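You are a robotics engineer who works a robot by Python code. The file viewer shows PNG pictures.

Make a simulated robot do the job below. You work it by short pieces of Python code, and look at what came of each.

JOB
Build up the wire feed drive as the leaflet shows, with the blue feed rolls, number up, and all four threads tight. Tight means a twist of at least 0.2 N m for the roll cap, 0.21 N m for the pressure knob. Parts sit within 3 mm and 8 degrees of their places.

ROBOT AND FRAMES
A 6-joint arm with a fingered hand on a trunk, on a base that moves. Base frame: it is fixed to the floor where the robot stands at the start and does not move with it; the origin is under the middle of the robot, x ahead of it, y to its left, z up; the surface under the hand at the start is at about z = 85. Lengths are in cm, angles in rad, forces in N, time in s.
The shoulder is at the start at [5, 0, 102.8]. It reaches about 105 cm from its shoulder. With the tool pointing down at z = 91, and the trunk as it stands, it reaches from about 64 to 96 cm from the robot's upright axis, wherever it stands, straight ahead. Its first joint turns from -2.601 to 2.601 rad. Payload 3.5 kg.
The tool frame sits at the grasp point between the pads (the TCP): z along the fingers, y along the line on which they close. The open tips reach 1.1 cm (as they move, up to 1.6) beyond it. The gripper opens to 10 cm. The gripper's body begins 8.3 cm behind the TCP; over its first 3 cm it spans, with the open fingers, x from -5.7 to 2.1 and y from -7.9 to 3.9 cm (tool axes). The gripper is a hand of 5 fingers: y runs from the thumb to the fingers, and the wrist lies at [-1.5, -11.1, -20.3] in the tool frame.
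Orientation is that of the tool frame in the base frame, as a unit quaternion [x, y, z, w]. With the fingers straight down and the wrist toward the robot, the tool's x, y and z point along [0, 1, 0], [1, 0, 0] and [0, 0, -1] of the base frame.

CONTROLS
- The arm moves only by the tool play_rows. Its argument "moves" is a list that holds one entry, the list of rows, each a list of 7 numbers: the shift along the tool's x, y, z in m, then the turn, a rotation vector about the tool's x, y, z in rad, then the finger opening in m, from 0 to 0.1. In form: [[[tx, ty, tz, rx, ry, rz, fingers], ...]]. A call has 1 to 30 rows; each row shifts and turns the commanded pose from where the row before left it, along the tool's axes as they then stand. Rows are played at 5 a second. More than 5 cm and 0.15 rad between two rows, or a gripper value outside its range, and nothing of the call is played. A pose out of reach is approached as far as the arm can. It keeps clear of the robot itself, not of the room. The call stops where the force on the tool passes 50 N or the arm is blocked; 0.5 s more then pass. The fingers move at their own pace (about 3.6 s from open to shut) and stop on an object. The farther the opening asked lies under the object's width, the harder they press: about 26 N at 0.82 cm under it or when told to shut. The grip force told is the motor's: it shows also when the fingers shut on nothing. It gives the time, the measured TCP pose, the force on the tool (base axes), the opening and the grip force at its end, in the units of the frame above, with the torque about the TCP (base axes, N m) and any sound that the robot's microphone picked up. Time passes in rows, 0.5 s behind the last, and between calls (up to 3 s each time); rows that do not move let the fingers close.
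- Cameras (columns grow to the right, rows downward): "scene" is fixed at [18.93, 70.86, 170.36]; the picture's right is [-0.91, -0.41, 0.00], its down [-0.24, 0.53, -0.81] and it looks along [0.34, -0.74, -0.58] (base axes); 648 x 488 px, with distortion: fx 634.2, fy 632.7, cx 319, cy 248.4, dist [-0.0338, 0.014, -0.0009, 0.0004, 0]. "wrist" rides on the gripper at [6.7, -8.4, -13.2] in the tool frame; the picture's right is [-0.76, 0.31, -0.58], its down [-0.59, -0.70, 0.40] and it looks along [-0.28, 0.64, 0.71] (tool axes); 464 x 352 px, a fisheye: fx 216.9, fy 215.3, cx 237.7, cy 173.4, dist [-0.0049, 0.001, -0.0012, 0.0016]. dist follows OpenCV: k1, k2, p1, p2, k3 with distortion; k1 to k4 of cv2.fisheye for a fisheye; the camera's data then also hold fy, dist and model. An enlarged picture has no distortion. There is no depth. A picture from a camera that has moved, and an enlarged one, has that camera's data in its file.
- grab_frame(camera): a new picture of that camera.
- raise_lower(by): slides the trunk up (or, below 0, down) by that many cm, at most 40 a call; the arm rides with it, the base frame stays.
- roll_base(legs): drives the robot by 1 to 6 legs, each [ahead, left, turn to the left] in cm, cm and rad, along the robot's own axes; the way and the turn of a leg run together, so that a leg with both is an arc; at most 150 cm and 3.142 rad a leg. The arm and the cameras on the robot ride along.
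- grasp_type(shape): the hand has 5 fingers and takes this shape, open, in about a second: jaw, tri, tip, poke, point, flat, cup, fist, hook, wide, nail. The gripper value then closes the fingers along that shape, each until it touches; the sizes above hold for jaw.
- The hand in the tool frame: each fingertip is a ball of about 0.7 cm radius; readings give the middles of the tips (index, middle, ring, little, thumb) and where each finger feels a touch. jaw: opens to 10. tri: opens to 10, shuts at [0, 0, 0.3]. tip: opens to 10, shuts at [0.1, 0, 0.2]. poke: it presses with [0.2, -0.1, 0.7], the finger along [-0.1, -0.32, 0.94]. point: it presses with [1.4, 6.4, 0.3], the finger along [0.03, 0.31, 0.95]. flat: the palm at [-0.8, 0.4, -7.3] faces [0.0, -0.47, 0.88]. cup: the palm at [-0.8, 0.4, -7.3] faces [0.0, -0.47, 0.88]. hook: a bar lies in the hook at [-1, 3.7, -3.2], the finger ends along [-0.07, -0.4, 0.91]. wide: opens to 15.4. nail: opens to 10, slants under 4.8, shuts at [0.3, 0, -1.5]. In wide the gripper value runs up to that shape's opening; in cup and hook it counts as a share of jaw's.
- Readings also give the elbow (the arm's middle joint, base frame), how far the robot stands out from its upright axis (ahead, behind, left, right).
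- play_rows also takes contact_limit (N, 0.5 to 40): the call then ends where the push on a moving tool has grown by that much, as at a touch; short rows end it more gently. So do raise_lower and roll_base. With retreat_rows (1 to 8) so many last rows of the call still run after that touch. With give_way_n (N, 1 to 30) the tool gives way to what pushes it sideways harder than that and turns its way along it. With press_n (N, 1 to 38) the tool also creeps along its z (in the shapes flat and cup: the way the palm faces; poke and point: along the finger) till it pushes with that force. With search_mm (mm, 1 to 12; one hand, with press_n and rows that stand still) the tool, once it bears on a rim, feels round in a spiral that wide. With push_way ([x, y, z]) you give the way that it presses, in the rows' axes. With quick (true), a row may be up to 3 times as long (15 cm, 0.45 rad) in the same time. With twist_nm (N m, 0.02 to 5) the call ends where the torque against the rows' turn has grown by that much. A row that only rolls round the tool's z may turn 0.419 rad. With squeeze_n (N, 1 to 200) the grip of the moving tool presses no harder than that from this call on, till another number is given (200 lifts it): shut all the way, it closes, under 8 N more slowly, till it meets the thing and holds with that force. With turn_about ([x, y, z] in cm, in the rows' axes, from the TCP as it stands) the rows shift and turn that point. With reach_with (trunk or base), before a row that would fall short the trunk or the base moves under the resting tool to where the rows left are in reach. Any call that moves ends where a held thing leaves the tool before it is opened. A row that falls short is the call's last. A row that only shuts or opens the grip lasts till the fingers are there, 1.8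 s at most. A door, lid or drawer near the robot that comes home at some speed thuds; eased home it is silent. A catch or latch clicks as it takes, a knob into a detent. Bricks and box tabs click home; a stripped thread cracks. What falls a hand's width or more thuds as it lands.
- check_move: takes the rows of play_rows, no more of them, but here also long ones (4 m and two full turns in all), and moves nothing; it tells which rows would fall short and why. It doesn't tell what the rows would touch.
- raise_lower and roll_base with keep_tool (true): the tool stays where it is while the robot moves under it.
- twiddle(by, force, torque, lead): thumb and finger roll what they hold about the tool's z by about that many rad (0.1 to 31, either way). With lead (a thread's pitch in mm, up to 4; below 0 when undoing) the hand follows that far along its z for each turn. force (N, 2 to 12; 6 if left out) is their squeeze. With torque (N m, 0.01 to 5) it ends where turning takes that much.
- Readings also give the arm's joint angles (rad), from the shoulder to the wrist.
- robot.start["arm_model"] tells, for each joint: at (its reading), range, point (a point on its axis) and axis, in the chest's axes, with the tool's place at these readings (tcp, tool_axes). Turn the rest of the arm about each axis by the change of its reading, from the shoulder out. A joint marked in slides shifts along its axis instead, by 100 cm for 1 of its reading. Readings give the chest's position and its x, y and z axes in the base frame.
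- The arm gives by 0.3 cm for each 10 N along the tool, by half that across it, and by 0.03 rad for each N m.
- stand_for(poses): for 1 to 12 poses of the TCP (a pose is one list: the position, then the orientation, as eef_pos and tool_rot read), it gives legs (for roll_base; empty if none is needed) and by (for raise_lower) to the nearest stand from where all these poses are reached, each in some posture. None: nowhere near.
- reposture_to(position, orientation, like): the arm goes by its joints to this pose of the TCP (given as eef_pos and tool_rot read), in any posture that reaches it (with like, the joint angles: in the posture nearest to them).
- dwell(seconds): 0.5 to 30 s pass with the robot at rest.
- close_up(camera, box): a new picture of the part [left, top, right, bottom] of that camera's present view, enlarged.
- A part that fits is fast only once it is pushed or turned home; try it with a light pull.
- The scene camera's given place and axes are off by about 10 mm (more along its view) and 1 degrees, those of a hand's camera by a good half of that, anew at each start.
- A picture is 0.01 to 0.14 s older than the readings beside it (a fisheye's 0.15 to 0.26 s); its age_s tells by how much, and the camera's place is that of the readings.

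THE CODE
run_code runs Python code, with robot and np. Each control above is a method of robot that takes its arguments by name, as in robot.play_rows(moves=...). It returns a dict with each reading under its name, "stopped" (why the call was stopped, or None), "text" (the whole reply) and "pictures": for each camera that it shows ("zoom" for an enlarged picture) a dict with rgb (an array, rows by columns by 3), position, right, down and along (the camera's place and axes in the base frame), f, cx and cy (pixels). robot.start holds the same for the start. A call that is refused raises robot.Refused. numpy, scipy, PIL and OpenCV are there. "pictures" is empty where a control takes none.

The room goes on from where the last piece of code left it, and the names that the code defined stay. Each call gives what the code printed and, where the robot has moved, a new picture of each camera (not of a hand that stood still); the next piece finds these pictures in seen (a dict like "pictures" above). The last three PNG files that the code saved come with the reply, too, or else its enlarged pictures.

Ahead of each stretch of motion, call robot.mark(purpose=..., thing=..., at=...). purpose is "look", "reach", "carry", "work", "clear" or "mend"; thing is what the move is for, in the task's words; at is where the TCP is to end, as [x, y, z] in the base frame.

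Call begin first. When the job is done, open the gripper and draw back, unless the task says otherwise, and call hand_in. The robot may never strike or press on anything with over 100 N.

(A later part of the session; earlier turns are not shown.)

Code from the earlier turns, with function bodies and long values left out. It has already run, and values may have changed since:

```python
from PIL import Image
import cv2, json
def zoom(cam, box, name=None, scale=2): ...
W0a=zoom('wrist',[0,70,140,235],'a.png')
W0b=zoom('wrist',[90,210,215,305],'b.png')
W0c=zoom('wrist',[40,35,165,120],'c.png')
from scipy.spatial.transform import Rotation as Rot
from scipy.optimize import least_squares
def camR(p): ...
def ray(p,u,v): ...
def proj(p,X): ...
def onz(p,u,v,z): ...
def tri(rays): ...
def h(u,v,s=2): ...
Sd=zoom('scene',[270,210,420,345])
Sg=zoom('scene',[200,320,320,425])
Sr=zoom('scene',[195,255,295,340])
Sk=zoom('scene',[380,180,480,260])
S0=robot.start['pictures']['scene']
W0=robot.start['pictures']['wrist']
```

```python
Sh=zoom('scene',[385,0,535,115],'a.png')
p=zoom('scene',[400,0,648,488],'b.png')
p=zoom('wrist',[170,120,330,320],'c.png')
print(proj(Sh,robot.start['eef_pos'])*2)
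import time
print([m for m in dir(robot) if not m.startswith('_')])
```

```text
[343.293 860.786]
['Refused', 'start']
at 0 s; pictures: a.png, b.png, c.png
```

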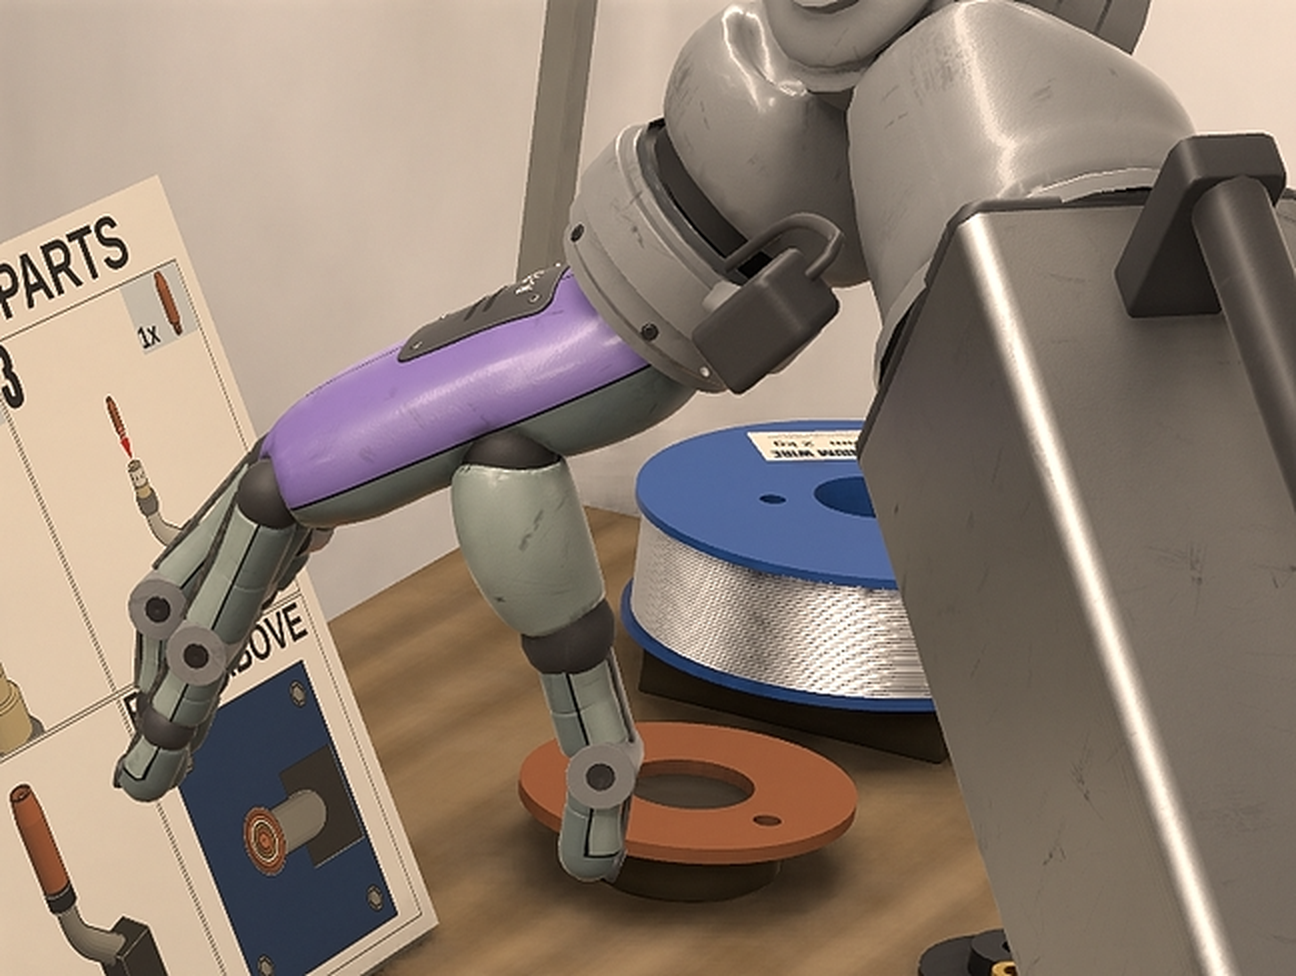

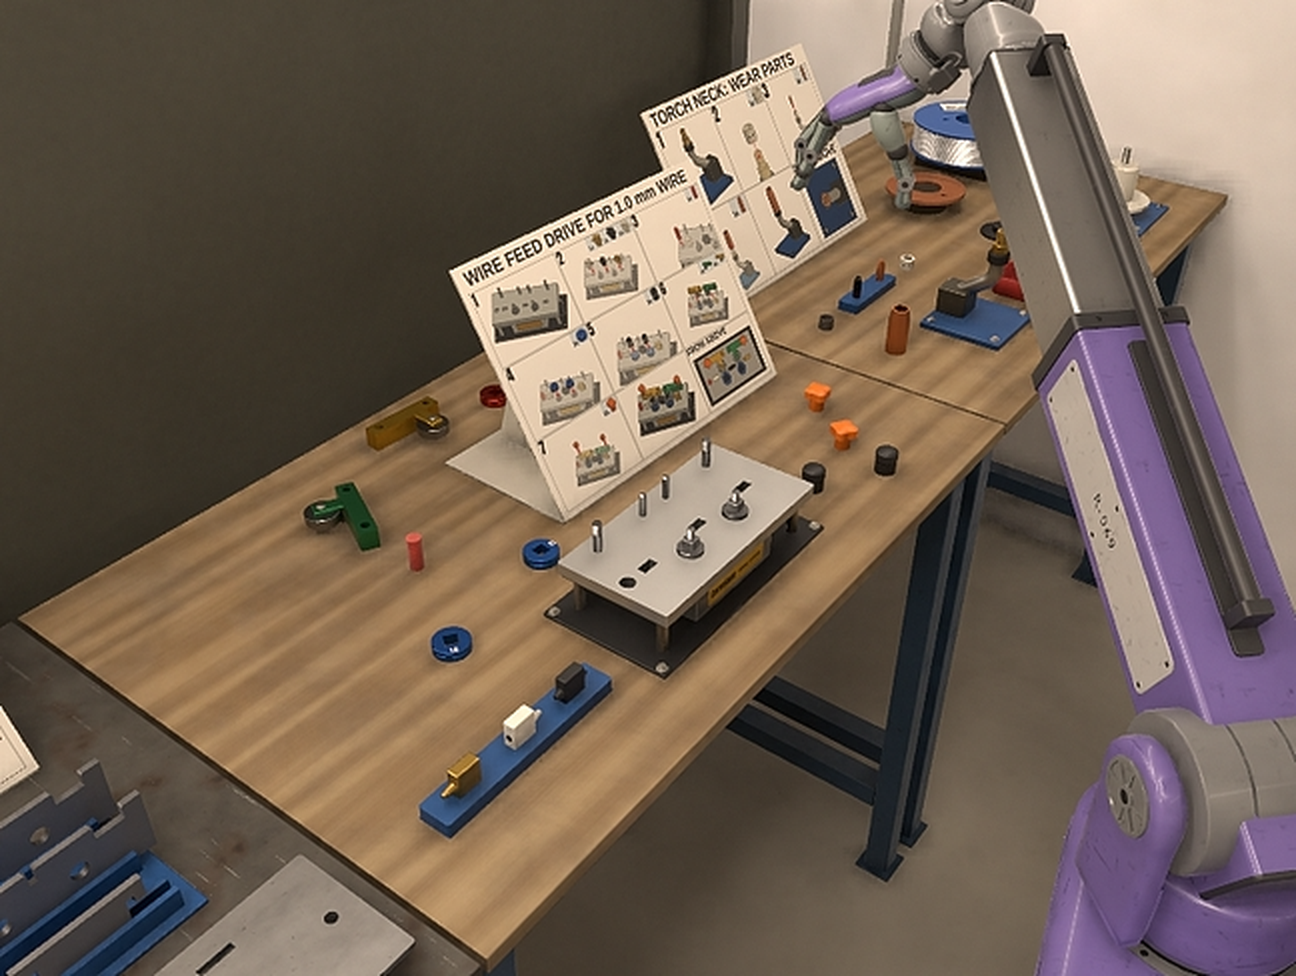

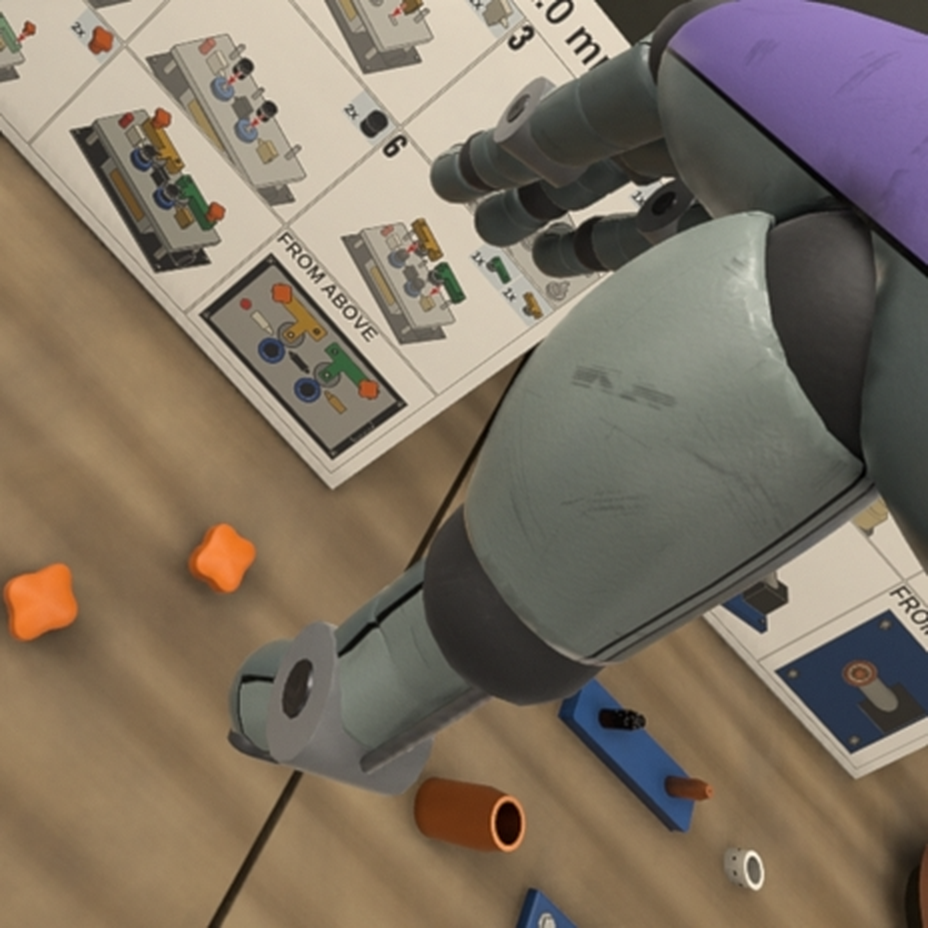

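```python
src=r'''
AM=robot.start['arm_model']
Q0=np.array(AM['at']); QR=np.array(AM['range'])
def _orth(M):
    U,_,Vt=np.linalg.svd(M); return U@Vt
def fk(q):
    R=np.eye(3); t=np.zeros(3); pts=[]
    for i in range(7):
        a=np.array(AM['axis'][i],float); p=np.array(AM['point'][i],float); pts.append(R@p+t)
        if np.linalg.norm(a)<0.5: continue
        a/=np.linalg.norm(a); d=q[i]-Q0[i]
        if AM['slides'][i]: Ri=np.eye(3); ti=a*d*100
        else: Ri=Rot.from_rotvec(a*d).as_matrix(); ti=p-Ri@p
        t=R@ti+t; R=R@Ri
    return R@np.array(AM['tcp'])+t, R@_orth(np.array(AM['tool_axes']).T), pts
IDX=[0,1,3,4,5,6]
def ik(P,R,q,chest=None):
    if chest is None: chest=(np.array(LAST['chest position']),_orth(np.array(LAST['chest axes']).T))
    Pc=chest[1].T@(np.array(P)-chest[0]); Rc=chest[1].T@R
    q=np.array(q,float)
    def f(x):
        qq=q.copy(); qq[IDX]=x; p,r,_=fk(qq)
        return np.r_[p-Pc,30*Rot.from_matrix(r@Rc.T).as_rotvec()]
    s=least_squares(f,q[IDX]); q[IDX]=s.x
    return q
def chest_at(x,y,hd,z): return (np.array([x,y,z],float),Rot.from_euler('z',hd).as_matrix())
def margin(q): return np.minimum(q-QR[:,0],QR[:,1]-q)[IDX]
def Rz(a): return np.array([[np.cos(a),-np.sin(a),0],[np.sin(a),np.cos(a),0],[0,0,1.]])
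RD=np.array([[0,1,0],[1,0,0],[0,0,-1.]])
def down(yaw): return Rz(yaw)@RD
def pose(r=None):
    r=r or LAST
    return np.array(r['eef_pos'],float), Rot.from_quat(r['tool_rot']).as_matrix()
def ypr(R):
    return np.degrees(Rot.from_matrix(R@RD.T).as_euler('ZYX'))
def show(r,full=False):
    if full: print(r['text']); return
    P,R=pose(r)
    print('t',r['time_s'],'P',P,'ypr',ypr(R),'F',r['wrist_force'],'T',r['wrist_torque'],'w',r['grip_width'],'gf',r['grip_force'],'stop',r['stopped'])
    known={'stopped','text','time_s','eef_pos','tool_rot','wrist_force','wrist_torque','grip_width','grip_force','shape','fingertips','joint angles','elbow','trunk travel left (down, up)','robot x, y, heading','stands out','chest position','chest axes','pictures'}
    ex={k:v for k,v in r.items() if k not in known}
    if ex: print('   ',ex)
    for l in r['text'].splitlines():
        if l.split(':')[0] not in r: print('   |',l)
LOG=[]
def do(name,full=False,**kw):
    global LAST
    r=getattr(robot,name)(**kw); LAST=r; LOG.append((name,kw,{k:v for k,v in r.items() if k!='pictures'})); show(r,full); return r
def path(wps,g0,start=None,v=4.0,w=0.13,blend=4.0,acc=1.3,vend=0.5,vstart=0.6):
    """wps: list of (P,R,grip cm[,vmax]); rounded corners, eased speed; gives poses per row"""
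    P0,R0=start or pose()
    Ps=[P0]+[np.array(x[0],float) for x in wps]; Rs=[R0]+[x[1] for x in wps]; Gs=[g0]+[x[2] for x in wps]
    Vs=[x[3] if len(x)>3 else v for x in wps]
    n=len(wps)
    rv=[Rot.from_matrix(Rs[i+1]@Rs[i].T).as_rotvec() for i in range(n)]
    L=[max(np.linalg.norm(Ps[i+1]-Ps[i]),np.linalg.norm(rv[i])*v/w,1e-3) for i in range(n)]
    S=np.r_[0,np.cumsum(L)]
    bl=[0]+[min(blend,L[i-1]/2,L[i]/2) for i in range(1,n)]+[0]
    def ramp(s,c,b):
        if b==0 or abs(s-c)>=b: return max(s-c,0)
        return (s-c+b)**2/(4*b)
    def at(s):
        P=P0.copy();R=R0;g=g0
        for i in range(n):
            f=(ramp(s,S[i],bl[i])-ramp(s,S[i+1],bl[i+1]))/L[i]
            P=P+f*(Ps[i+1]-Ps[i]);R=Rot.from_rotvec(rv[i]*f).as_matrix()@R;g+=f*(Gs[i+1]-Gs[i])
        return P,R,g
    ss=np.linspace(0,S[-1],600); ds=ss[1]
    vm=np.array([Vs[min(np.searchsorted(S,s,side='right')-1,n-1)] for s in ss],float)
    vm[0]=min(vm[0],vstart); vm[-1]=min(vm[-1],vend)
    for i in range(1,600): vm[i]=min(vm[i],np.sqrt(vm[i-1]**2+2*acc*ds))
    for i in range(598,-1,-1): vm[i]=min(vm[i],np.sqrt(vm[i+1]**2+2*acc*ds))
    tt=np.r_[0,np.cumsum(ds/((vm[1:]+vm[:-1])/2))]
    N=int(np.ceil(tt[-1]))
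    return [(P0,R0,g0)]+[at(np.interp(tt[-1]*(k+1)/N,tt,ss)) for k in range(N)]
def torows(ps):
    rows=[]
    for (P,R,_),(P2,R2,g) in zip(ps[:-1],ps[1:]):
        rows.append([float(x) for x in np.r_[R.T@(P2-P)/100,Rot.from_matrix(R.T@R2).as_rotvec(),min(max(g/100,0),0.1)]])
    return rows
def reach(ps,chest=None,q=None):
    q=np.array(LAST['joint angles']) if q is None else q; m=[]
    for P,R,_ in ps:
        q=ik(P,R,q,chest); m.append(margin(q))
    return np.min(m,0),q
def go(wps,dry=False,opts={},tail=0,**kw):
    global GRIP
    ps=path(wps,GRIP,**kw); ps+= [ps[-1]]*tail; rows=torows(ps)
    m,q=reach(ps)
    print(len(rows),'rows; least joint margins',m)
    if dry: return ps
    assert m.min()>0, 'out of reach'
    for i in range(0,len(rows),30):
        r=do('play_rows',moves=[rows[i:i+30]],**opts); GRIP=rows[i:i+30][-1][6]*100
        if r['stopped']: break
    print('   miss',pose()[0]-ps[-1][0],np.degrees(Rot.from_matrix(pose()[1]@ps[-1][1].T).as_rotvec()))
    return r
def mark(purpose,thing,at): robot.mark(purpose=purpose,thing=thing,at=[round(float(x),2) for x in at])
PICS=[]; STOPS={}
def zat(cam,X,rad):
    """enlarged picture round the 3D point X; stored in PICS"""
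    raw=S0 if cam=='scene' else robot.grab_frame(camera='wrist')['pictures']['wrist']
    X=np.array(X,float); c=proj(raw,X); d=np.linalg.norm(X-raw['position']); r=rad/d*raw['f']
    H,W=raw['rgb'].shape[:2]
    if cam=='scene': r=max(r,40)
    box=[max(c[0]-r,0),max(c[1]-r,0),min(c[0]+r,W),min(c[1]+r,H)]
    if box[2]-box[0]<8 or box[3]-box[1]<8: return None
    p=dict(robot.close_up(camera=cam,box=[int(round(b)) for b in box])['pictures']['zoom'])
    p['cam']=cam; p['stop']=len(LOG); p['id']=len(PICS); STOPS[len(LOG)]={k:v for k,v in LAST.items() if k not in('pictures','arm_model')}
    PICS.append(p); return p
'''
open('lib1.py','w').write(src); exec(src)
LAST=robot.start; GRIP=10.0
YAW=np.radians(-13.5); U=Rz(YAW)[:,0]; V=Rz(YAW)[:,1]; Z=np.array([0,0,1.])
for X,r in [((58.3,-17,92),5),((56,-26,93),5),((54.5,-34,93),5),((62,-23,94),5),((60,-33,94),5),((49.6,-45.8,88),4),((43,-52.5,88),4),((49,-55.3,88),4),((54.4,-62.3,88),4),((73.8,-5.5,86),5),((72.3,-21.6,86),5),((83.8,-14.9,87),5),((94,-18,86),8),((72,-38,90),8),((68,-58,90),8),((82,-40,105),8)]:
    a=zat('scene',X,r); b=zat('wrist',X,r); print(X,a['id'],a['f'],b['id'],b['f'])
for X,r in [((62.8,10,88),4),((61.2,3.2,88),4),((59.7,-3.7,88),4),((101,-38,86),6)]:
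    a=zat('scene',X,r); print(X,a['id'],a['f'])
for back in (0,6,8):
  ch=chest_at(-back,0,0,102.84); print('back',back)
  for n,P in dict(bk=(59.7,-3.7,88),s1=(58.1,-17.8,93.5),s2=(56.2,-26,93.5),sh1=(55.1,-21.7,93),hole=(58.9,-14.8,94),felt=(84.5,-15.9,88),cap=(49.6,-45.8,87.5),knob2=(54.4,-63,88)).items():
    print(n,ik(P,down(YAW),[0.3,1.7,0,0.1,0,-1,0],ch))
```

```text
(58.3, -17, 92) 0 3851.9 1 666.3
(56, -26, 93) 2 3851.9 3 818.6
(54.5, -34, 93) 4 3851.9 5 1001.6
(62, -23, 94) 6 3855.9 7 869.3
(60, -33, 94) 8 3851.9 9 1116.3
(49.6, -45.8, 88) 10 3848.0 11 1507.3
(43, -52.5, 88) 12 3848.0 13 1346.6
(49, -55.3, 88) 14 3851.9 15 1730.9
(54.4, -62.3, 88) 16 3848.0 17 1730.9
(73.8, -5.5, 86) 18 3840.0 19 986.3
(72.3, -21.6, 86) 20 3848.0 21 1387.9
(83.8, -14.9, 87) 22 3844.0 23 1549.8
(94, -18, 86) 24 3844.0 25 1194.2
(72, -38, 90) 26 3855.9 27 1092.6
(68, -58, 90) 28 3855.9 29 1349.0
(82, -40, 105) 30 3848.0 31 980.0
(62.8, 10, 88) 32 3820.4
(61.2, 3.2, 88) 33 3832.2
(59.7, -3.7, 88) 34 3840.0
(101, -38, 86) 35 3848.0
back 0
bk [ 0.06   1.694  0.    -0.04  -0.12  -1.059  0.2  ]
s1 [ 0.379  1.808  0.    -0.015  0.094 -1.169 -0.152]
s2 [ 0.557  1.798  0.     0.004  0.207 -1.185 -0.338]
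sh1 [ 0.487  1.802  0.    -0.027  0.163 -1.177 -0.265]
hole [ 0.311  1.819  0.    -0.017  0.049 -1.176 -0.079]
felt [ 0.214  1.648  0.     0.222 -0.015 -1.003  0.026]
cap [ 0.928  1.658  0.     0.081  0.431 -1.169 -0.763]
knob2 [ 1.017  1.644  0.     0.25   0.473 -1.195 -0.856]
back 6
bk [ 0.053  1.679  0.     0.019 -0.126 -1.046  0.21 ]
s1 [ 0.336  1.782  0.     0.04   0.067 -1.14  -0.108]
s2 [ 0.496  1.776  0.     0.055  0.171 -1.153 -0.28 ]
sh1 [ 0.43   1.778  0.     0.026  0.129 -1.145 -0.209]
hole [ 0.275  1.792  0.     0.039  0.026 -1.147 -0.042]
felt [ 0.197  1.642  0.     0.28  -0.027 -0.997  0.046]
cap [ 0.848  1.652  0.     0.119  0.392 -1.132 -0.685]
knob2 [ 0.95   1.641  0.     0.283  0.444 -1.163 -0.793]
back 8
bk [ 0.051  1.675  0.     0.039 -0.128 -1.042  0.213]
s1 [ 0.323  1.775  0.     0.058  0.059 -1.132 -0.095]
s2 [ 0.479  1.769  0.     0.072  0.16  -1.143 -0.262]
sh1 [ 0.414  1.771  0.     0.043  0.118 -1.136 -0.193]
hole [ 0.264  1.784  0.     0.058  0.019 -1.139 -0.031]
felt [ 0.192  1.64   0.     0.3   -0.031 -0.995  0.052]
cap [ 0.823  1.651  0.     0.132  0.38  -1.121 -0.661]
knob2 [ 0.929  1.64   0.     0.295  0.435 -1.153 -0.772]
at 0 s; pictures: 073_zoom.png, 074_zoom.png, 075_zoom.png
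```

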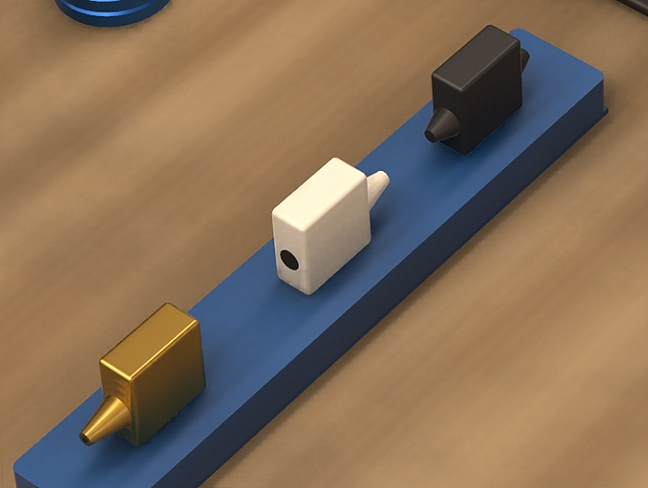

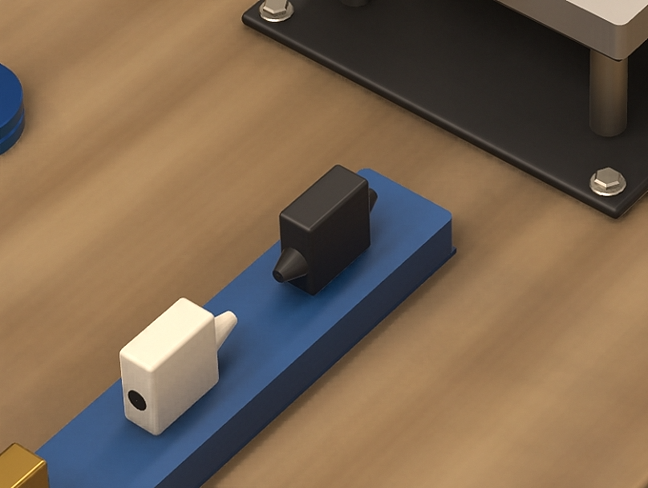

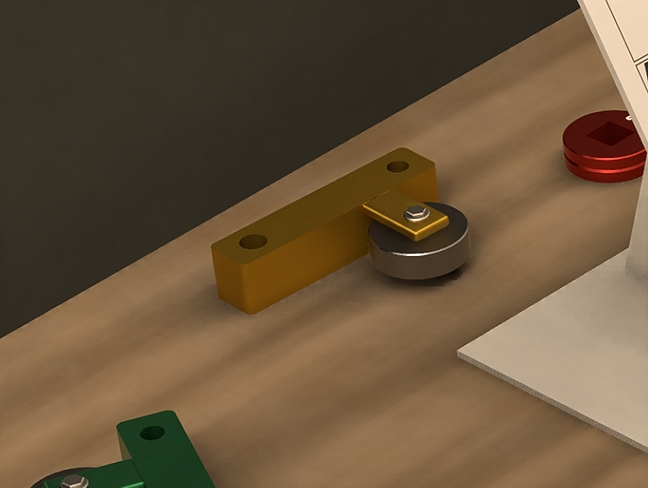

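```python
mark('reach','brass wire guide',(63.2,9.5,88))
do('roll_base',legs=[[-7,0,0]],full=True)
do('grasp_type',shape='tri',full=True)
```

```text
time_s: 1.3
eef_pos: [44.06, -53.89, 118.04]
tool_rot: [0.707, 0.707, 0.001, -0.001]
wrist_force: [0.6, 0.0, -0.9]
wrist_torque: [0.0, 0.01, 0.01]
grip_width: 9.98
grip_force: 0.1
shape: jaw
fingertips: [[0.56, 5.57, -0.04], [-1.07, 5.74, 0.36], [-2.82, 5.71, -0.05], [-4.3, 5.25, -2.14], [-0.06, -5.8, 0.38]]
joint angles: [1.005, 2.068, 0.0, 0.265, 0.536, -1.67, -0.841]
elbow: [28.43, -47.66, 133.5]
trunk travel left (down, up): [-52.3, 18.7]
robot x, y, heading: [-7.03, -0.08, -0.002]
stands out: [58.3, 32.8, 31.0, 60.6]
chest position: [-6.98, -0.02, 102.79]
chest axes: [[1.0, -0.0001, -0.0001], [0.0001, 1.0, 0.0007], [0.0001, -0.0007, 1.0]]
time_s: 2.2
eef_pos: [44.09, -53.88, 118.04]
tool_rot: [0.707, 0.707, 0.001, -0.001]
wrist_force: [-0.8, -0.3, -0.2]
wrist_torque: [-0.02, -0.01, 0.04]
grip_width: 9.98
grip_force: 0.1
shape: tri
fingertips: [[0.8, 5.49, -0.01], [-0.94, 5.67, 0.5], [-2.35, -1.51, -3.57], [-3.58, -1.4, -4.14], [-0.06, -5.8, 0.38]]
joint angles: [1.005, 2.068, 0.0, 0.265, 0.536, -1.67, -0.841]
elbow: [28.39, -48.06, 133.54]
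trunk travel left (down, up): [-52.3, 18.7]
robot x, y, heading: [-7.02, -0.08, -0.002]
stands out: [58.3, 32.8, 31.0, 60.6]
chest position: [-6.95, -0.01, 102.79]
chest axes: [[1.0, -0.0001, -0.0003], [0.0001, 1.0, 0.0007], [0.0003, -0.0007, 1.0]]
at 2 s; pictures: scene, wrist
```

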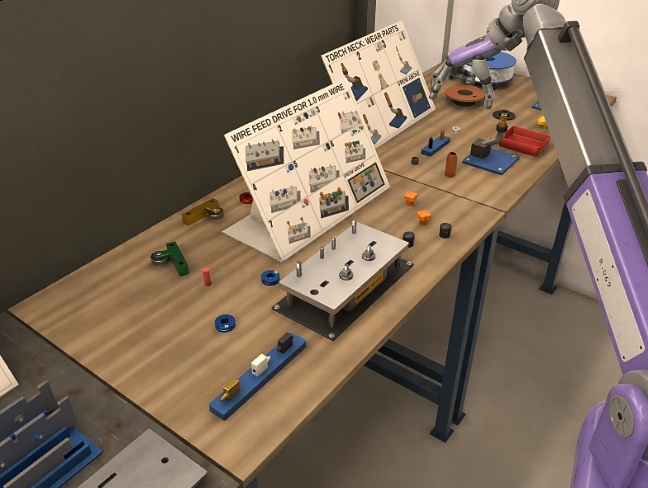

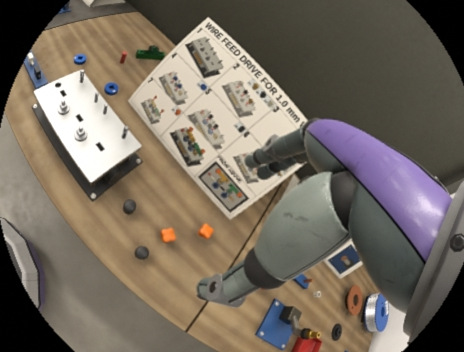

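```python
for X,r in [((58.3,-17,92),5),((56,-26,93),5),((54.5,-34,93),5),((62,-23,94),5),((60,-33,94),5),((72,-38,90),8),((68,-58,90),8),((82,-40,105),8),((47,-52,88),8)]:
    b=zat('wrist',X,r)
mark('reach','brass wire guide',(63.2,9.5,88))
go([((55,-32,104),down(YAW),5.0)])
ids=[]
for X,r in [((58.3,-17.5,92),4.5),((56,-26,92),4.5),((55,-33,92),4.5),((62,-23,94),4.5),((60,-33,94),4.5),((72,-38,90),8),((68,-58,90),8),((82,-40,105),8),((72.3,-22.6,86),4),((73.8,-6.5,86),4)]:
    b=zat('wrist',X,r); ids.append(b['id'])
def sheet(ims,name,cols=3,size=464):
    ims=[Image.fromarray(i) if isinstance(i,np.ndarray) else i for i in ims]
    w=max(i.width for i in ims); hh=max(i.height for i in ims); cols=min(cols,len(ims))
    S=Image.new('RGB',(w*cols,hh*((len(ims)+cols-1)//cols)))
    for k,i in enumerate(ims): S.paste(i,(k%cols*w,k//cols*hh))
    S.save(name)
print(ids); sheet([PICS[i]['rgb'] for i in ids[:6]],'a.png')
print(LAST['text'])
```

```text
10 rows; least joint margins [1.557 0.341 0.066 2.324 0.336 2.159]
t 5.4 P [ 55.06 -32.01 104.08] ypr [-13.486   0.213  -0.27 ] F [-0.4, -0.1, -0.1] T [0.01, 0.01, -0.01] w 5.17 gf 0.0 stop None
    {"joints allow a turn about the tool's z of": [1.92, -0.698]}
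   miss [ 0.06 -0.01  0.08] [-0.213  0.27   0.014]
[45, 46, 47, 48, 49, 50, 51, 52, 53, 54]
time_s: 5.4
eef_pos: [55.06, -32.01, 104.08]
tool_rot: [0.785, 0.619, -0.003, 0.0]
wrist_force: [-0.4, -0.1, -0.1]
wrist_torque: [0.01, 0.01, -0.01]
grip_width: 5.17
grip_force: 0.0
shape: tri
fingertips: [[0.92, 3.2, 0.42], [-0.95, 3.17, 0.28], [-2.41, -1.68, -4.14], [-3.42, -1.56, -4.96], [0.01, -3.33, 0.25]]
joint angles: [0.59, 1.944, 0.0, 0.113, 0.213, -1.337, -0.34]
elbow: [36.04, -25.48, 120.83]
joints allow a turn about the tool's z of: [1.92, -0.698]
trunk travel left (down, up): [-52.3, 18.7]
robot x, y, heading: [-7.02, -0.08, -0.002]
stands out: [68.2, 32.8, 31.0, 38.5]
chest position: [-6.95, -0.05, 102.84]
chest axes: [[1.0, 0.0, -0.0005], [0.0, 1.0, 0.0001], [0.0005, -0.0001, 1.0]]
at 5 s; pictures: scene, wrist, a.png
```

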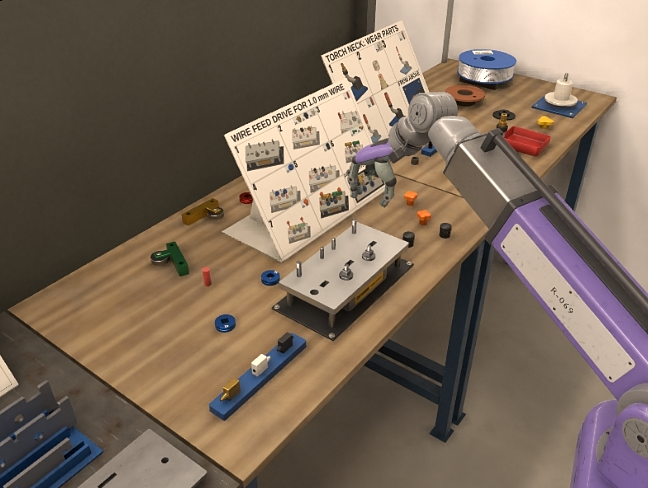

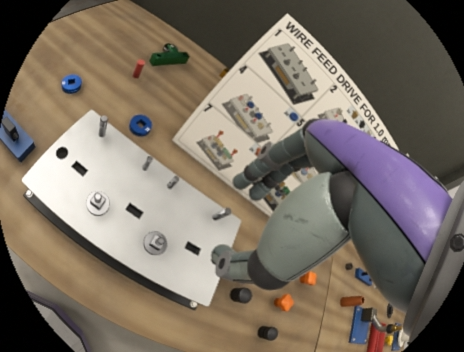

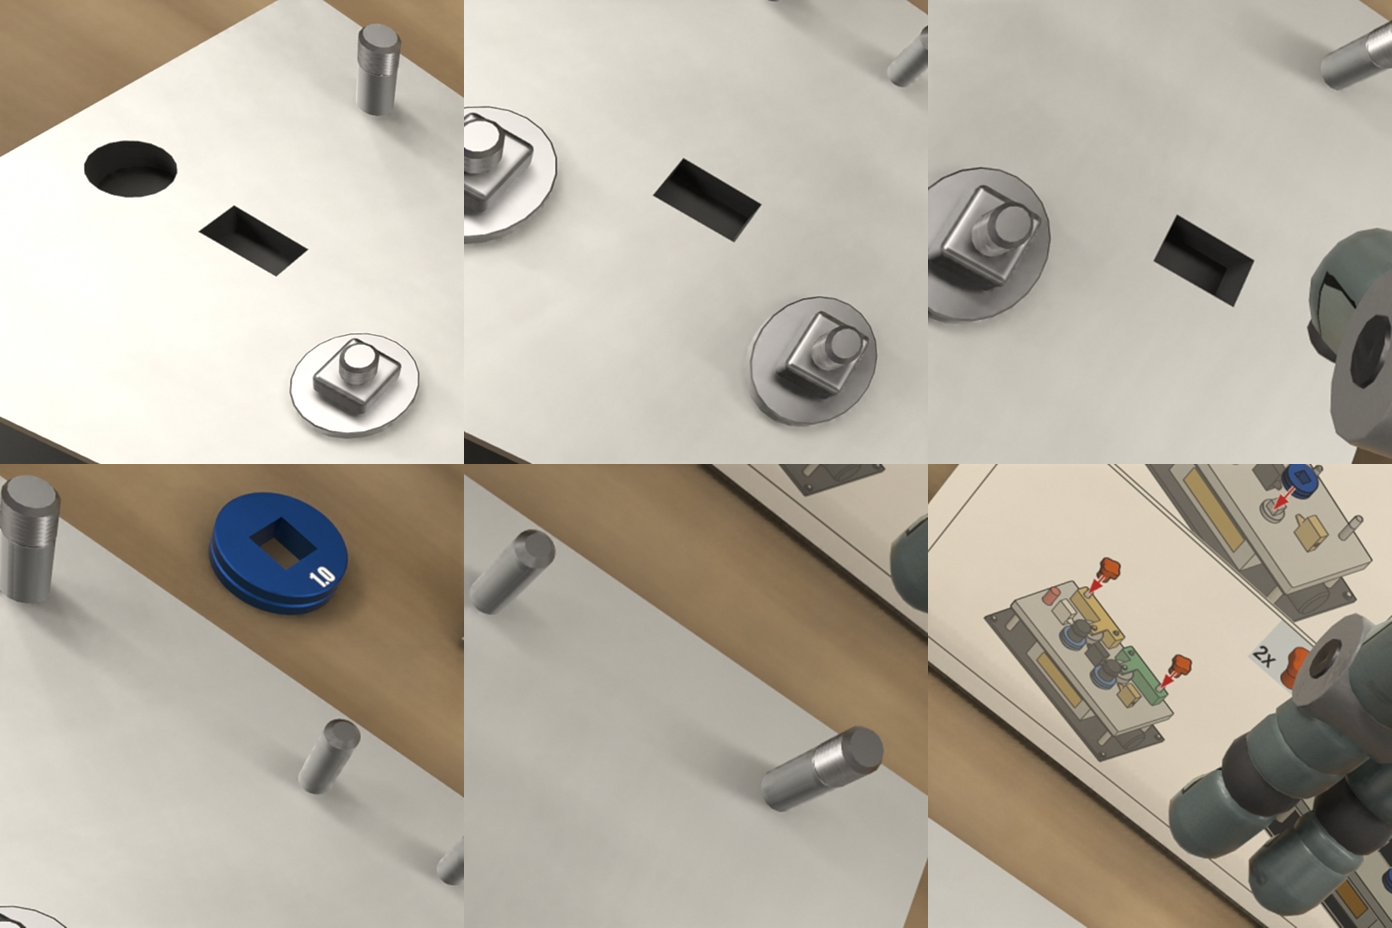

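```python
src=r'''
from scipy.ndimage import map_coordinates, gaussian_filter, gaussian_filter1d
class Par(dict):
    used=None
    def __getitem__(s,k):
        if s.used is not None: s.used.add(k)
        return dict.__getitem__(s,k)
if 'PAR' not in globals(): PAR=Par(); PRI={}; OBS={}; CUR={}
def par(**kw):
    for k,(m,s) in kw.items(): PAR[k]=float(m); PRI[k]=(float(m),s)
def par6(n,sp,sr,m=None):
    m=np.zeros(6) if m is None else m
    s=np.r_[np.ones(3)*sp,np.ones(3)*sr]
    for i in range(6): par(**{f'{n}_{i}':(m[i],s[i])})
def get6(n): return np.array([PAR[f'{n}_{i}'] for i in range(6)])
def rv2m(v): return cv2.Rodrigues(np.array(v,float))[0]
def readpose(p):
    R=camR(p)@RM.T; return p['position']-R@PM,R
TP={}
def tool(stop):
    P,R=TP[stop]; d=get6(f'p{stop}'); return P+d[:3], rv2m(d[3:])@R
def prep(p):
    if 'R0' not in p: p['R0']=camR(p)
    s=p['stop']
    if p['cam']=='wrist': TP[s]=readpose(p)
    elif s not in TP: TP[s]=pose(STOPS[s])
    if f'p{s}_0' not in PAR: par6(f'p{s}',0.08,0.003)
def cam(p):
    if p['cam']=='scene':
        d=get6('sc'); return p['position']+d[:3], rv2m(d[3:])@p['R0']
    P,R=tool(p['stop']); d=get6('wc'); return P+R@(PM+d[:3]), R@rv2m(d[3:])@RM
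def pj(p,X,c=None):
    o,R=c or cam(p); q=(np.atleast_2d(X)-o)@R
    return q[:,:2]/np.maximum(q[:,2:],0.1)*p['f']+np.array([p['cx'],p['cy']])+PAR['pxo']
def cray(p,u,v):
    prep(p); o,R=cam(p); d=R@np.array([(u-PAR['pxo']-p['cx'])/p['f'],(v-PAR['pxo']-p['cy'])/p['f'],1]); return o,d/np.linalg.norm(d)
def conz(p,u,v,z):
    o,d=cray(p,u,v); return o+d*(z-o[2])/d[2]
def seg(a,b,n=10,m=0.1):
    t=np.linspace(m,1-m,n)[:,None]; return np.array(a,float)*(1-t)+np.array(b,float)*t
def rect(a,b,z,wa,wb,n=8,m=0.12,ang=0):
    c=np.array([[-1,-1,0],[1,-1,0],[1,1,0],[-1,1,0]])*[wa/2,wb/2,0]@Rz(ang).T+[a,b,z]
    return [seg(c[i],c[(i+1)%4],n,m) for i in range(4)]
def arc(a,b,z,r,t0=0,t1=2*np.pi,n=24):
    t=np.linspace(t0,t1,n,endpoint=False)+(t1-t0)/n/2; return np.stack([a+r*np.cos(t),b+r*np.sin(t),z+0*t],1)
def near(o,a,b,z,r,n=12,w=1.3):
    t=np.arctan2(o[1]-b,o[0]-a); return arc(a,b,z,r,t-w,t+w,n)
def far(o,a,b,z,r,n=12,w=1.3):
    t=np.arctan2(o[1]-b,o[0]-a)+np.pi; return arc(a,b,z,r,t-w,t+w,n)
def sil(o,a,b,z0,z1,r,n=8):
    t=np.arctan2(o[1]-b,o[0]-a); d=np.hypot(o[1]-b,o[0]-a); w=np.arccos(min(r/d,1))
    return [seg((a+r*np.cos(t+s*w),b+r*np.sin(t+s*w),z0),(a+r*np.cos(t+s*w),b+r*np.sin(t+s*w),z1),n,0) for s in (1,-1)]
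def frame(n,stop=None):
    """n: a flat thing (n_x,n_y,n_z,n_yaw), a free one (n_0..5), or '@n' held in the tool"""
    if n[0]=='@':
        P,R=tool(stop); d=get6(n[1:]); R=R@RD.T
        return P+R@d[:3], R@rv2m([d[3],d[4],0])@Rz(d[5])
    if n+'_x' in PAR: return np.array([PAR[n+'_x'],PAR[n+'_y'],PAR[n+'_z'] if n+'_z' in PAR else PAR['table']]),Rz(PAR[n+'_yaw'])
    d=get6(n); return d[:3],rv2m([d[3],d[4],0])@Rz(d[5])
def curves(p,fr,cu):
    c=cam(p); P,R=frame(fr,p['stop']); ls=CUR[cu](R.T@(c[0]-P))
    return pj(p,np.vstack(ls)@R.T+P,c),[len(l) for l in ls]
def detect(pid,fr,cu,rng=6,thr=4,sig=0.5):
    p=PICS[pid]; prep(p)
    if 'sm' not in p: p['sm']=gaussian_filter(p['rgb'].astype(np.float32),(0.6,0.6,0))
    uv,ns=curves(p,fr,cu); T=np.vstack([np.gradient(x,axis=0) for x in np.split(uv,np.cumsum(ns)[:-1])])
    T/=np.linalg.norm(T,axis=1,keepdims=True)+1e-9; N=np.stack([-T[:,1],T[:,0]],1)
    s=np.arange(-rng-2,rng+2.01,0.25); H,W=p['rgb'].shape[:2]
    pts=uv[:,None,None,:]+N[:,None,None,:]*s[None,:,None,None]+T[:,None,None,:]*np.array([-2,-1,0,1,2.])[None,None,:,None]
    pr=np.stack([map_coordinates(p['sm'][...,k],[pts[...,1],pts[...,0]],order=1,mode='nearest').mean(2) for k in range(3)],-1)
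    g=np.sqrt((gaussian_filter1d(pr,2,axis=1,order=1)**2).mean(-1))*4
    pk=(g>=np.roll(g,1,1))&(g>=np.roll(g,-1,1))&(abs(s)<=rng)
    k=np.argmax(g*pk*np.exp(-0.5*(s/rng)**2),1); k=np.clip(k,1,len(s)-2); i=np.arange(len(k))
    a,b,c=g[i,k-1],g[i,k],g[i,k+1]; off=s[k]+0.25*np.clip(0.5*(a-c)/(a-2*b+c-1e-9),-1,1)
    ok=(b>thr)&pk[i,k]&(uv[:,0]>4)&(uv[:,0]<W-5)&(uv[:,1]>4)&(uv[:,1]<H-5)
    e=uv+N*off[:,None]
    for mk in (p.get('mask'),p.get(('mask',fr))):
        if mk is not None: ok&=mk[np.clip(uv[:,1].round(),0,H-1).astype(int),np.clip(uv[:,0].round(),0,W-1).astype(int)]==0
    if ok.sum()<3: OBS.pop((pid,fr,cu),None); return
    OBS[(pid,fr,cu)]=dict(i=np.where(ok)[0],e=e[ok],n=N[ok],sig=sig)
def point(pid,fr,cu,uvs,sig=0.7):
    prep(PICS[pid]); I=[i for i,x in enumerate(uvs) if x is not None]; e=np.array([uvs[i] for i in I],float)
    OBS[(pid,fr,cu)]=dict(i=np.repeat(I,2),e=np.repeat(e,2,0),n=np.tile(np.eye(2),(len(I),1)),sig=sig,hand=True)
def res(k):
    o=OBS[k]; uv,_=curves(PICS[k[0]],k[1],k[2]); return ((uv[o['i']]-o['e'])*o['n']).sum(1)
SD={}
def solve(keys,free=None,it=4,c=1.0,quiet=False):
    keys=[k for k in keys if k in OBS]; dep={}
    for k in keys:
        PAR.used=set(); res(k); dep[k]=[n for n in PAR.used if PRI[n][1]>0 and (free is None or any(n.startswith(f) for f in free))]; PAR.used=None
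    names=sorted(set(sum(dep.values(),[]))); ix={n:i for i,n in enumerate(names)}
    for _ in range(it):
        blocks=[]
        for k in keys:
            r=res(k); J=np.zeros((len(r),len(dep[k])))
            for j,n in enumerate(dep[k]):
                PAR[n]+=1e-5; J[:,j]=(res(k)-r)/1e-5; PAR[n]-=1e-5
            blocks.append((r,J,[ix[n] for n in dep[k]],OBS[k]))
        dx=np.zeros(len(names))
        for inner in range(6):
            Hh=np.diag([1/PRI[n][1]**2 for n in names]); g=np.array([(PAR[n]-PRI[n][0])/PRI[n][1]**2 for n in names])
            for r,J,I,o in blocks:
                if not I: continue
                rr=r+J@dx[I]; w=(1/(1+(rr/c)**2) if not o.get('hand') else 1/np.sqrt(1+(rr/3)**2))/o['sig']**2
                Hh[np.ix_(I,I)]+=J.T@(J*w[:,None]); g[I]+=J.T@(w*r)
            dx=-np.linalg.solve(Hh,g)
        for n in names: PAR[n]+=dx[ix[n]]
    SD.update(zip(names,np.sqrt(np.diag(np.linalg.inv(Hh)))))
    r=np.concatenate([res(k) for k in keys])
    if not quiet: print(f'{len(r)} obs, median {np.median(abs(r)):.2f} px, under 1 px {np.mean(abs(r)<1):.2f}')
def fit(keys,free=None,rngs=(10,5,2.5),extra=[],**kw):
    for rng in rngs:
        for k in keys: detect(*k,rng=rng,**kw)
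        solve(list(keys)+list(extra),free,it=2,c=max(rng/5,0.5),quiet=rng!=rngs[-1])
def over(pid,keys=None,scale=1.0,crop=None,dots=True):
    p=PICS[pid]; prep(p); im=p['rgb']; o=np.zeros(2)
    if crop is not None: im=im[crop[1]:crop[3],crop[0]:crop[2]]; o=np.array(crop[:2])
    im=cv2.resize(im,None,fx=scale,fy=scale,interpolation=cv2.INTER_CUBIC)
    tf=lambda x:np.clip(np.round(((x-o+0.5)*scale-0.5)*16),-1e6,1e6).astype(np.int32)
    for k in (keys if keys is not None else list(OBS)):
        if k[0]!=pid: continue
        uv,ns=curves(p,k[1],k[2])
        for x in np.split(uv,np.cumsum(ns)[:-1]):
            if len(x)==1: cv2.circle(im,tuple(int(a) for a in tf(x[0])),48,(0,255,0),1,cv2.LINE_AA,4)
            else: cv2.polylines(im,[tf(x)],False,(0,255,0),1,cv2.LINE_AA,4)
        if k in OBS and dots:
            for e,r in zip(OBS[k]['e'],res(k)): cv2.circle(im,tuple(int(a) for a in tf(e)),18,(255,0,255) if abs(r)<1 else (255,0,0),-1,cv2.LINE_AA,4)
    cv2.putText(im,str(pid),(4,16),0,0.55,(0,255,255),1,cv2.LINE_AA)
    return im
def pp(*pre):
    print('  '.join(f'{n}={PAR[n]:.3f}' + (f'({SD[n]:.3f})' if SD.get(n,0)>0.015 else '') for n in PAR if any(n.startswith(f) for f in pre)))
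'''
open('lib2.py','w').write(src); exec(src)
ms=[]
for i in (1,36,45):
    P,R=pose(STOPS[PICS[i]['stop']]); ms.append((R.T@(PICS[i]['position']-P), R.T@camR(PICS[i]))); print(ms[-1][0],Rot.from_matrix(ms[-1][1]).as_rotvec())
PM=np.mean([m[0] for m in ms],0); RM=_orth(np.mean([m[1] for m in ms],0))
par6('sc',1.0,0.015); par6('wc',0.45,0.008); par(pxo=(0,0.5))
par(D_x=(56.5,2),D_y=(-27,2),D_z=(92,2),D_yaw=(YAW,0.05),slot_b=(8.5,0.3),slot_w=(0.9,0.2),slot_l=(1.7,0.2),hole_b=(11.7,0.3),hole_r=(0.85,0.2),
    sh_a=(-2,0.2),sh_b=(4,0.2),sh_h=(2.85,0.3),pin_a=(5.5,0.3),pin_b=(2,0.2),pin_h=(2.6,0.3),stud_b=(9.5,0.3),stud_h=(3.45,0.3))
CUR['Dpts']=lambda o:[np.array([x],float) for x in [(0,PAR['hole_b'],0),(0,PAR['slot_b'],0),(0,0,0),(0,-PAR['slot_b'],0),(PAR['sh_a'],PAR['sh_b'],PAR['sh_h']),(PAR['sh_a'],-PAR['sh_b'],PAR['sh_h']),
   (PAR['pin_a'],PAR['stud_b'],PAR['stud_h']),(PAR['pin_a'],PAR['pin_b'],PAR['pin_h']),(PAR['pin_a'],-PAR['pin_b'],PAR['pin_h']),(PAR['pin_a'],-PAR['stud_b'],PAR['stud_h'])]]
def addpic(p,c,stop):
    p=dict(p); p.update(cam=c,stop=stop,id=len(PICS)); PICS.append(p); return p['id']
iSd=addpic(Sd,'scene',0); iW0c=addpic(W0c,'wrist',0)
H_=lambda L:[None if x is None else h(*x) for x in L]
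point(iSd,'D','Dpts',H_([(427,593),(499,532),(680,381),(846,243),(658,396),(822,259),(315,374),(482,269),(566,204),(715,67)]))
point(iW0c,'D','Dpts',H_([(153,608),(218,668),(381,821),None,(211,722),(382,878),(345,564),(483,708),(551,774),(673,886)]))
N=None
point(45,'D','Dpts',[(130,168),(254,240),N,N,(358,356),N,(379,36),N,N,N])
point(46,'D','Dpts',[N,N,(708-464,200),N,(482-464,134),(845-464,345),N,N,N,N])
point(47,'D','Dpts',[N,N,N,(1204-928,260),N,(1015-928,220),N,N,N,N])
point(48,'D','Dpts',[N,N,N,N,N,N,(31,493-464),(342,732-464),N,N])
point(49,'D','Dpts',[N,N,N,N,N,N,N,N,(535-464,546-464),(864-464,746-464)])
solve(list(OBS),it=6); pp('sc','wc','D_','slot','hole','sh_','pin','stud','p0','p2','p3','pxo')
```

```text
[  6.759  -8.469 -13.218] [-0.658  0.797  2.423]
[  6.727  -8.38  -13.051] [-0.659  0.792  2.423]
[  6.66  -8.51 -13.13] [-0.657  0.795  2.421]
64 obs, median 0.20 px, under 1 px 0.89
sc_0=0.317(0.722)  sc_1=0.075(0.665)  sc_2=0.093(0.688)  sc_3=0.007  sc_4=0.007  sc_5=0.002  wc_0=0.103(0.376)  wc_1=-0.082(0.371)  wc_2=0.022(0.415)  wc_3=-0.000  wc_4=0.005  wc_5=-0.008  pxo=-0.202(0.460)  D_x=56.085(0.401)  D_y=-25.168(0.362)  D_z=92.114(0.457)  D_yaw=-0.222  slot_b=8.510(0.045)  slot_w=0.900  slot_l=1.700  hole_b=11.717(0.063)  hole_r=0.850  sh_a=-1.986(0.024)  sh_b=4.009(0.023)  sh_h=2.857(0.043)  pin_a=5.525(0.037)  pin_b=2.008  pin_h=2.623(0.050)  stud_b=9.521(0.048)  stud_h=3.438(0.048)  p0_0=-0.031(0.076)  p0_1=-0.005(0.076)  p0_2=-0.025(0.076)  p0_3=-0.000  p0_4=0.001  p0_5=0.002  p3_0=0.029(0.076)  p3_1=0.002(0.075)  p3_2=0.024(0.076)  p3_3=0.000  p3_4=-0.001  p3_5=-0.001
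at 5 s; pictures: none, as the robot has not moved
```

```python
P_=PAR
par(col_r=(1.25,0.2),col_h=(0.5,0.2),sq_w=(1.2,0.1),sq_h=(1.6,0.2),th_r=(0.38,0.1),pin_r=(0.35,0.1),stud_r=(0.44,0.1),pl_a0=(-5,0.5),pl_a1=(7.5,0.5),pl_b=(13.3,0.5))
CUR['Dslots']=lambda o:sum([rect(0,s*P_['slot_b'],0,P_['slot_w'],P_['slot_l'],6,0.2) for s in (1,0,-1)],[])+[arc(0,P_['hole_b'],0,P_['hole_r'])]
CUR['Dpins']=lambda o:sum([sil(o,P_['pin_a'],s*P_['pin_b'],0.2,2.2,P_['pin_r'],6)+sil(o,P_['pin_a'],s*P_['stud_b'],0.2,1.9,P_['stud_r'],6)+[near(o,P_['pin_a'],s*P_['pin_b'],0,P_['pin_r'],6),near(o,P_['pin_a'],s*P_['stud_b'],0,P_['stud_r'],6)] for s in (1,-1)],[])
CUR['Dcol']=lambda o:[far(o,P_['sh_a'],s*P_['sh_b'],P_['col_h'],P_['col_r']) for s in (1,-1)]+[near(o,P_['sh_a'],s*P_['sh_b'],0,P_['col_r']) for s in (1,-1)]
Pd,Rd=frame('D')
for uv in [(170,523),(570,718),(1108,238),(738,85)]: print(Rd.T@(conz(PICS[iSd],*h(*uv),P_['D_z'])-Pd))
DP=[0,2,4,6,8,1,3,5,7,9,36,37,38,39,40,45,46,47,48,49]
DK=[(i,'D',c) for i in DP for c in ('Dslots','Dpins')]
HK=[k for k in OBS if k[2]=='Dpts']
t=time.time(); fit(DK,extra=HK,rngs=(8,4,2.5)); print(time.time()-t)
pp('sc','wc','D_','slot','hole','sh_','pin','stud','p0','p2','p3','pxo')
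sheet([over(i) for i in (45,46,47,48,5,38)],'a.png'); sheet([over(i) for i in (0,8)],'b.png')
print(robot.grab_frame(camera='wrist')['text'])
```

```text
[ 7.325 13.641  0.   ]
[-5.984 13.435  0.   ]
[ -6.014 -13.431   0.   ]
[  7.276 -13.488   0.   ]
1688 obs, median 0.14 px, under 1 px 0.97
1.760901689529419
sc_0=0.112(0.575)  sc_1=0.279(0.571)  sc_2=-0.599(0.430)  sc_3=0.004  sc_4=-0.001  sc_5=-0.001  wc_0=0.022(0.339)  wc_1=0.074(0.338)  wc_2=-0.112(0.402)  wc_3=0.002  wc_4=0.007  wc_5=-0.006  pxo=-0.359(0.142)  D_x=56.152(0.326)  D_y=-25.261(0.326)  D_z=92.178(0.426)  D_yaw=-0.225  slot_b=8.515(0.030)  slot_w=1.063  slot_l=2.065  hole_b=11.720(0.041)  hole_r=0.843  sh_a=-1.983  sh_b=4.013(0.017)  sh_h=2.853(0.031)  pin_a=5.512(0.019)  pin_b=2.005  pin_h=2.644(0.020)  stud_b=9.519(0.033)  stud_h=3.456(0.019)  p0_0=-0.070(0.057)  p0_1=0.008(0.055)  p0_2=-0.061(0.054)  p0_3=-0.001  p0_4=0.002  p0_5=0.000  p3_0=0.020(0.073)  p3_1=-0.013(0.073)  p3_2=-0.016(0.059)  p3_3=0.001  p3_4=-0.001  p3_5=-0.001  pin_r=0.391  stud_r=0.474  p2_0=0.049(0.059)  p2_1=0.001(0.058)  p2_2=0.081(0.054)  p2_3=0.001  p2_4=-0.001  p2_5=0.001
taken
at 5 s; pictures: a.png, b.png
```

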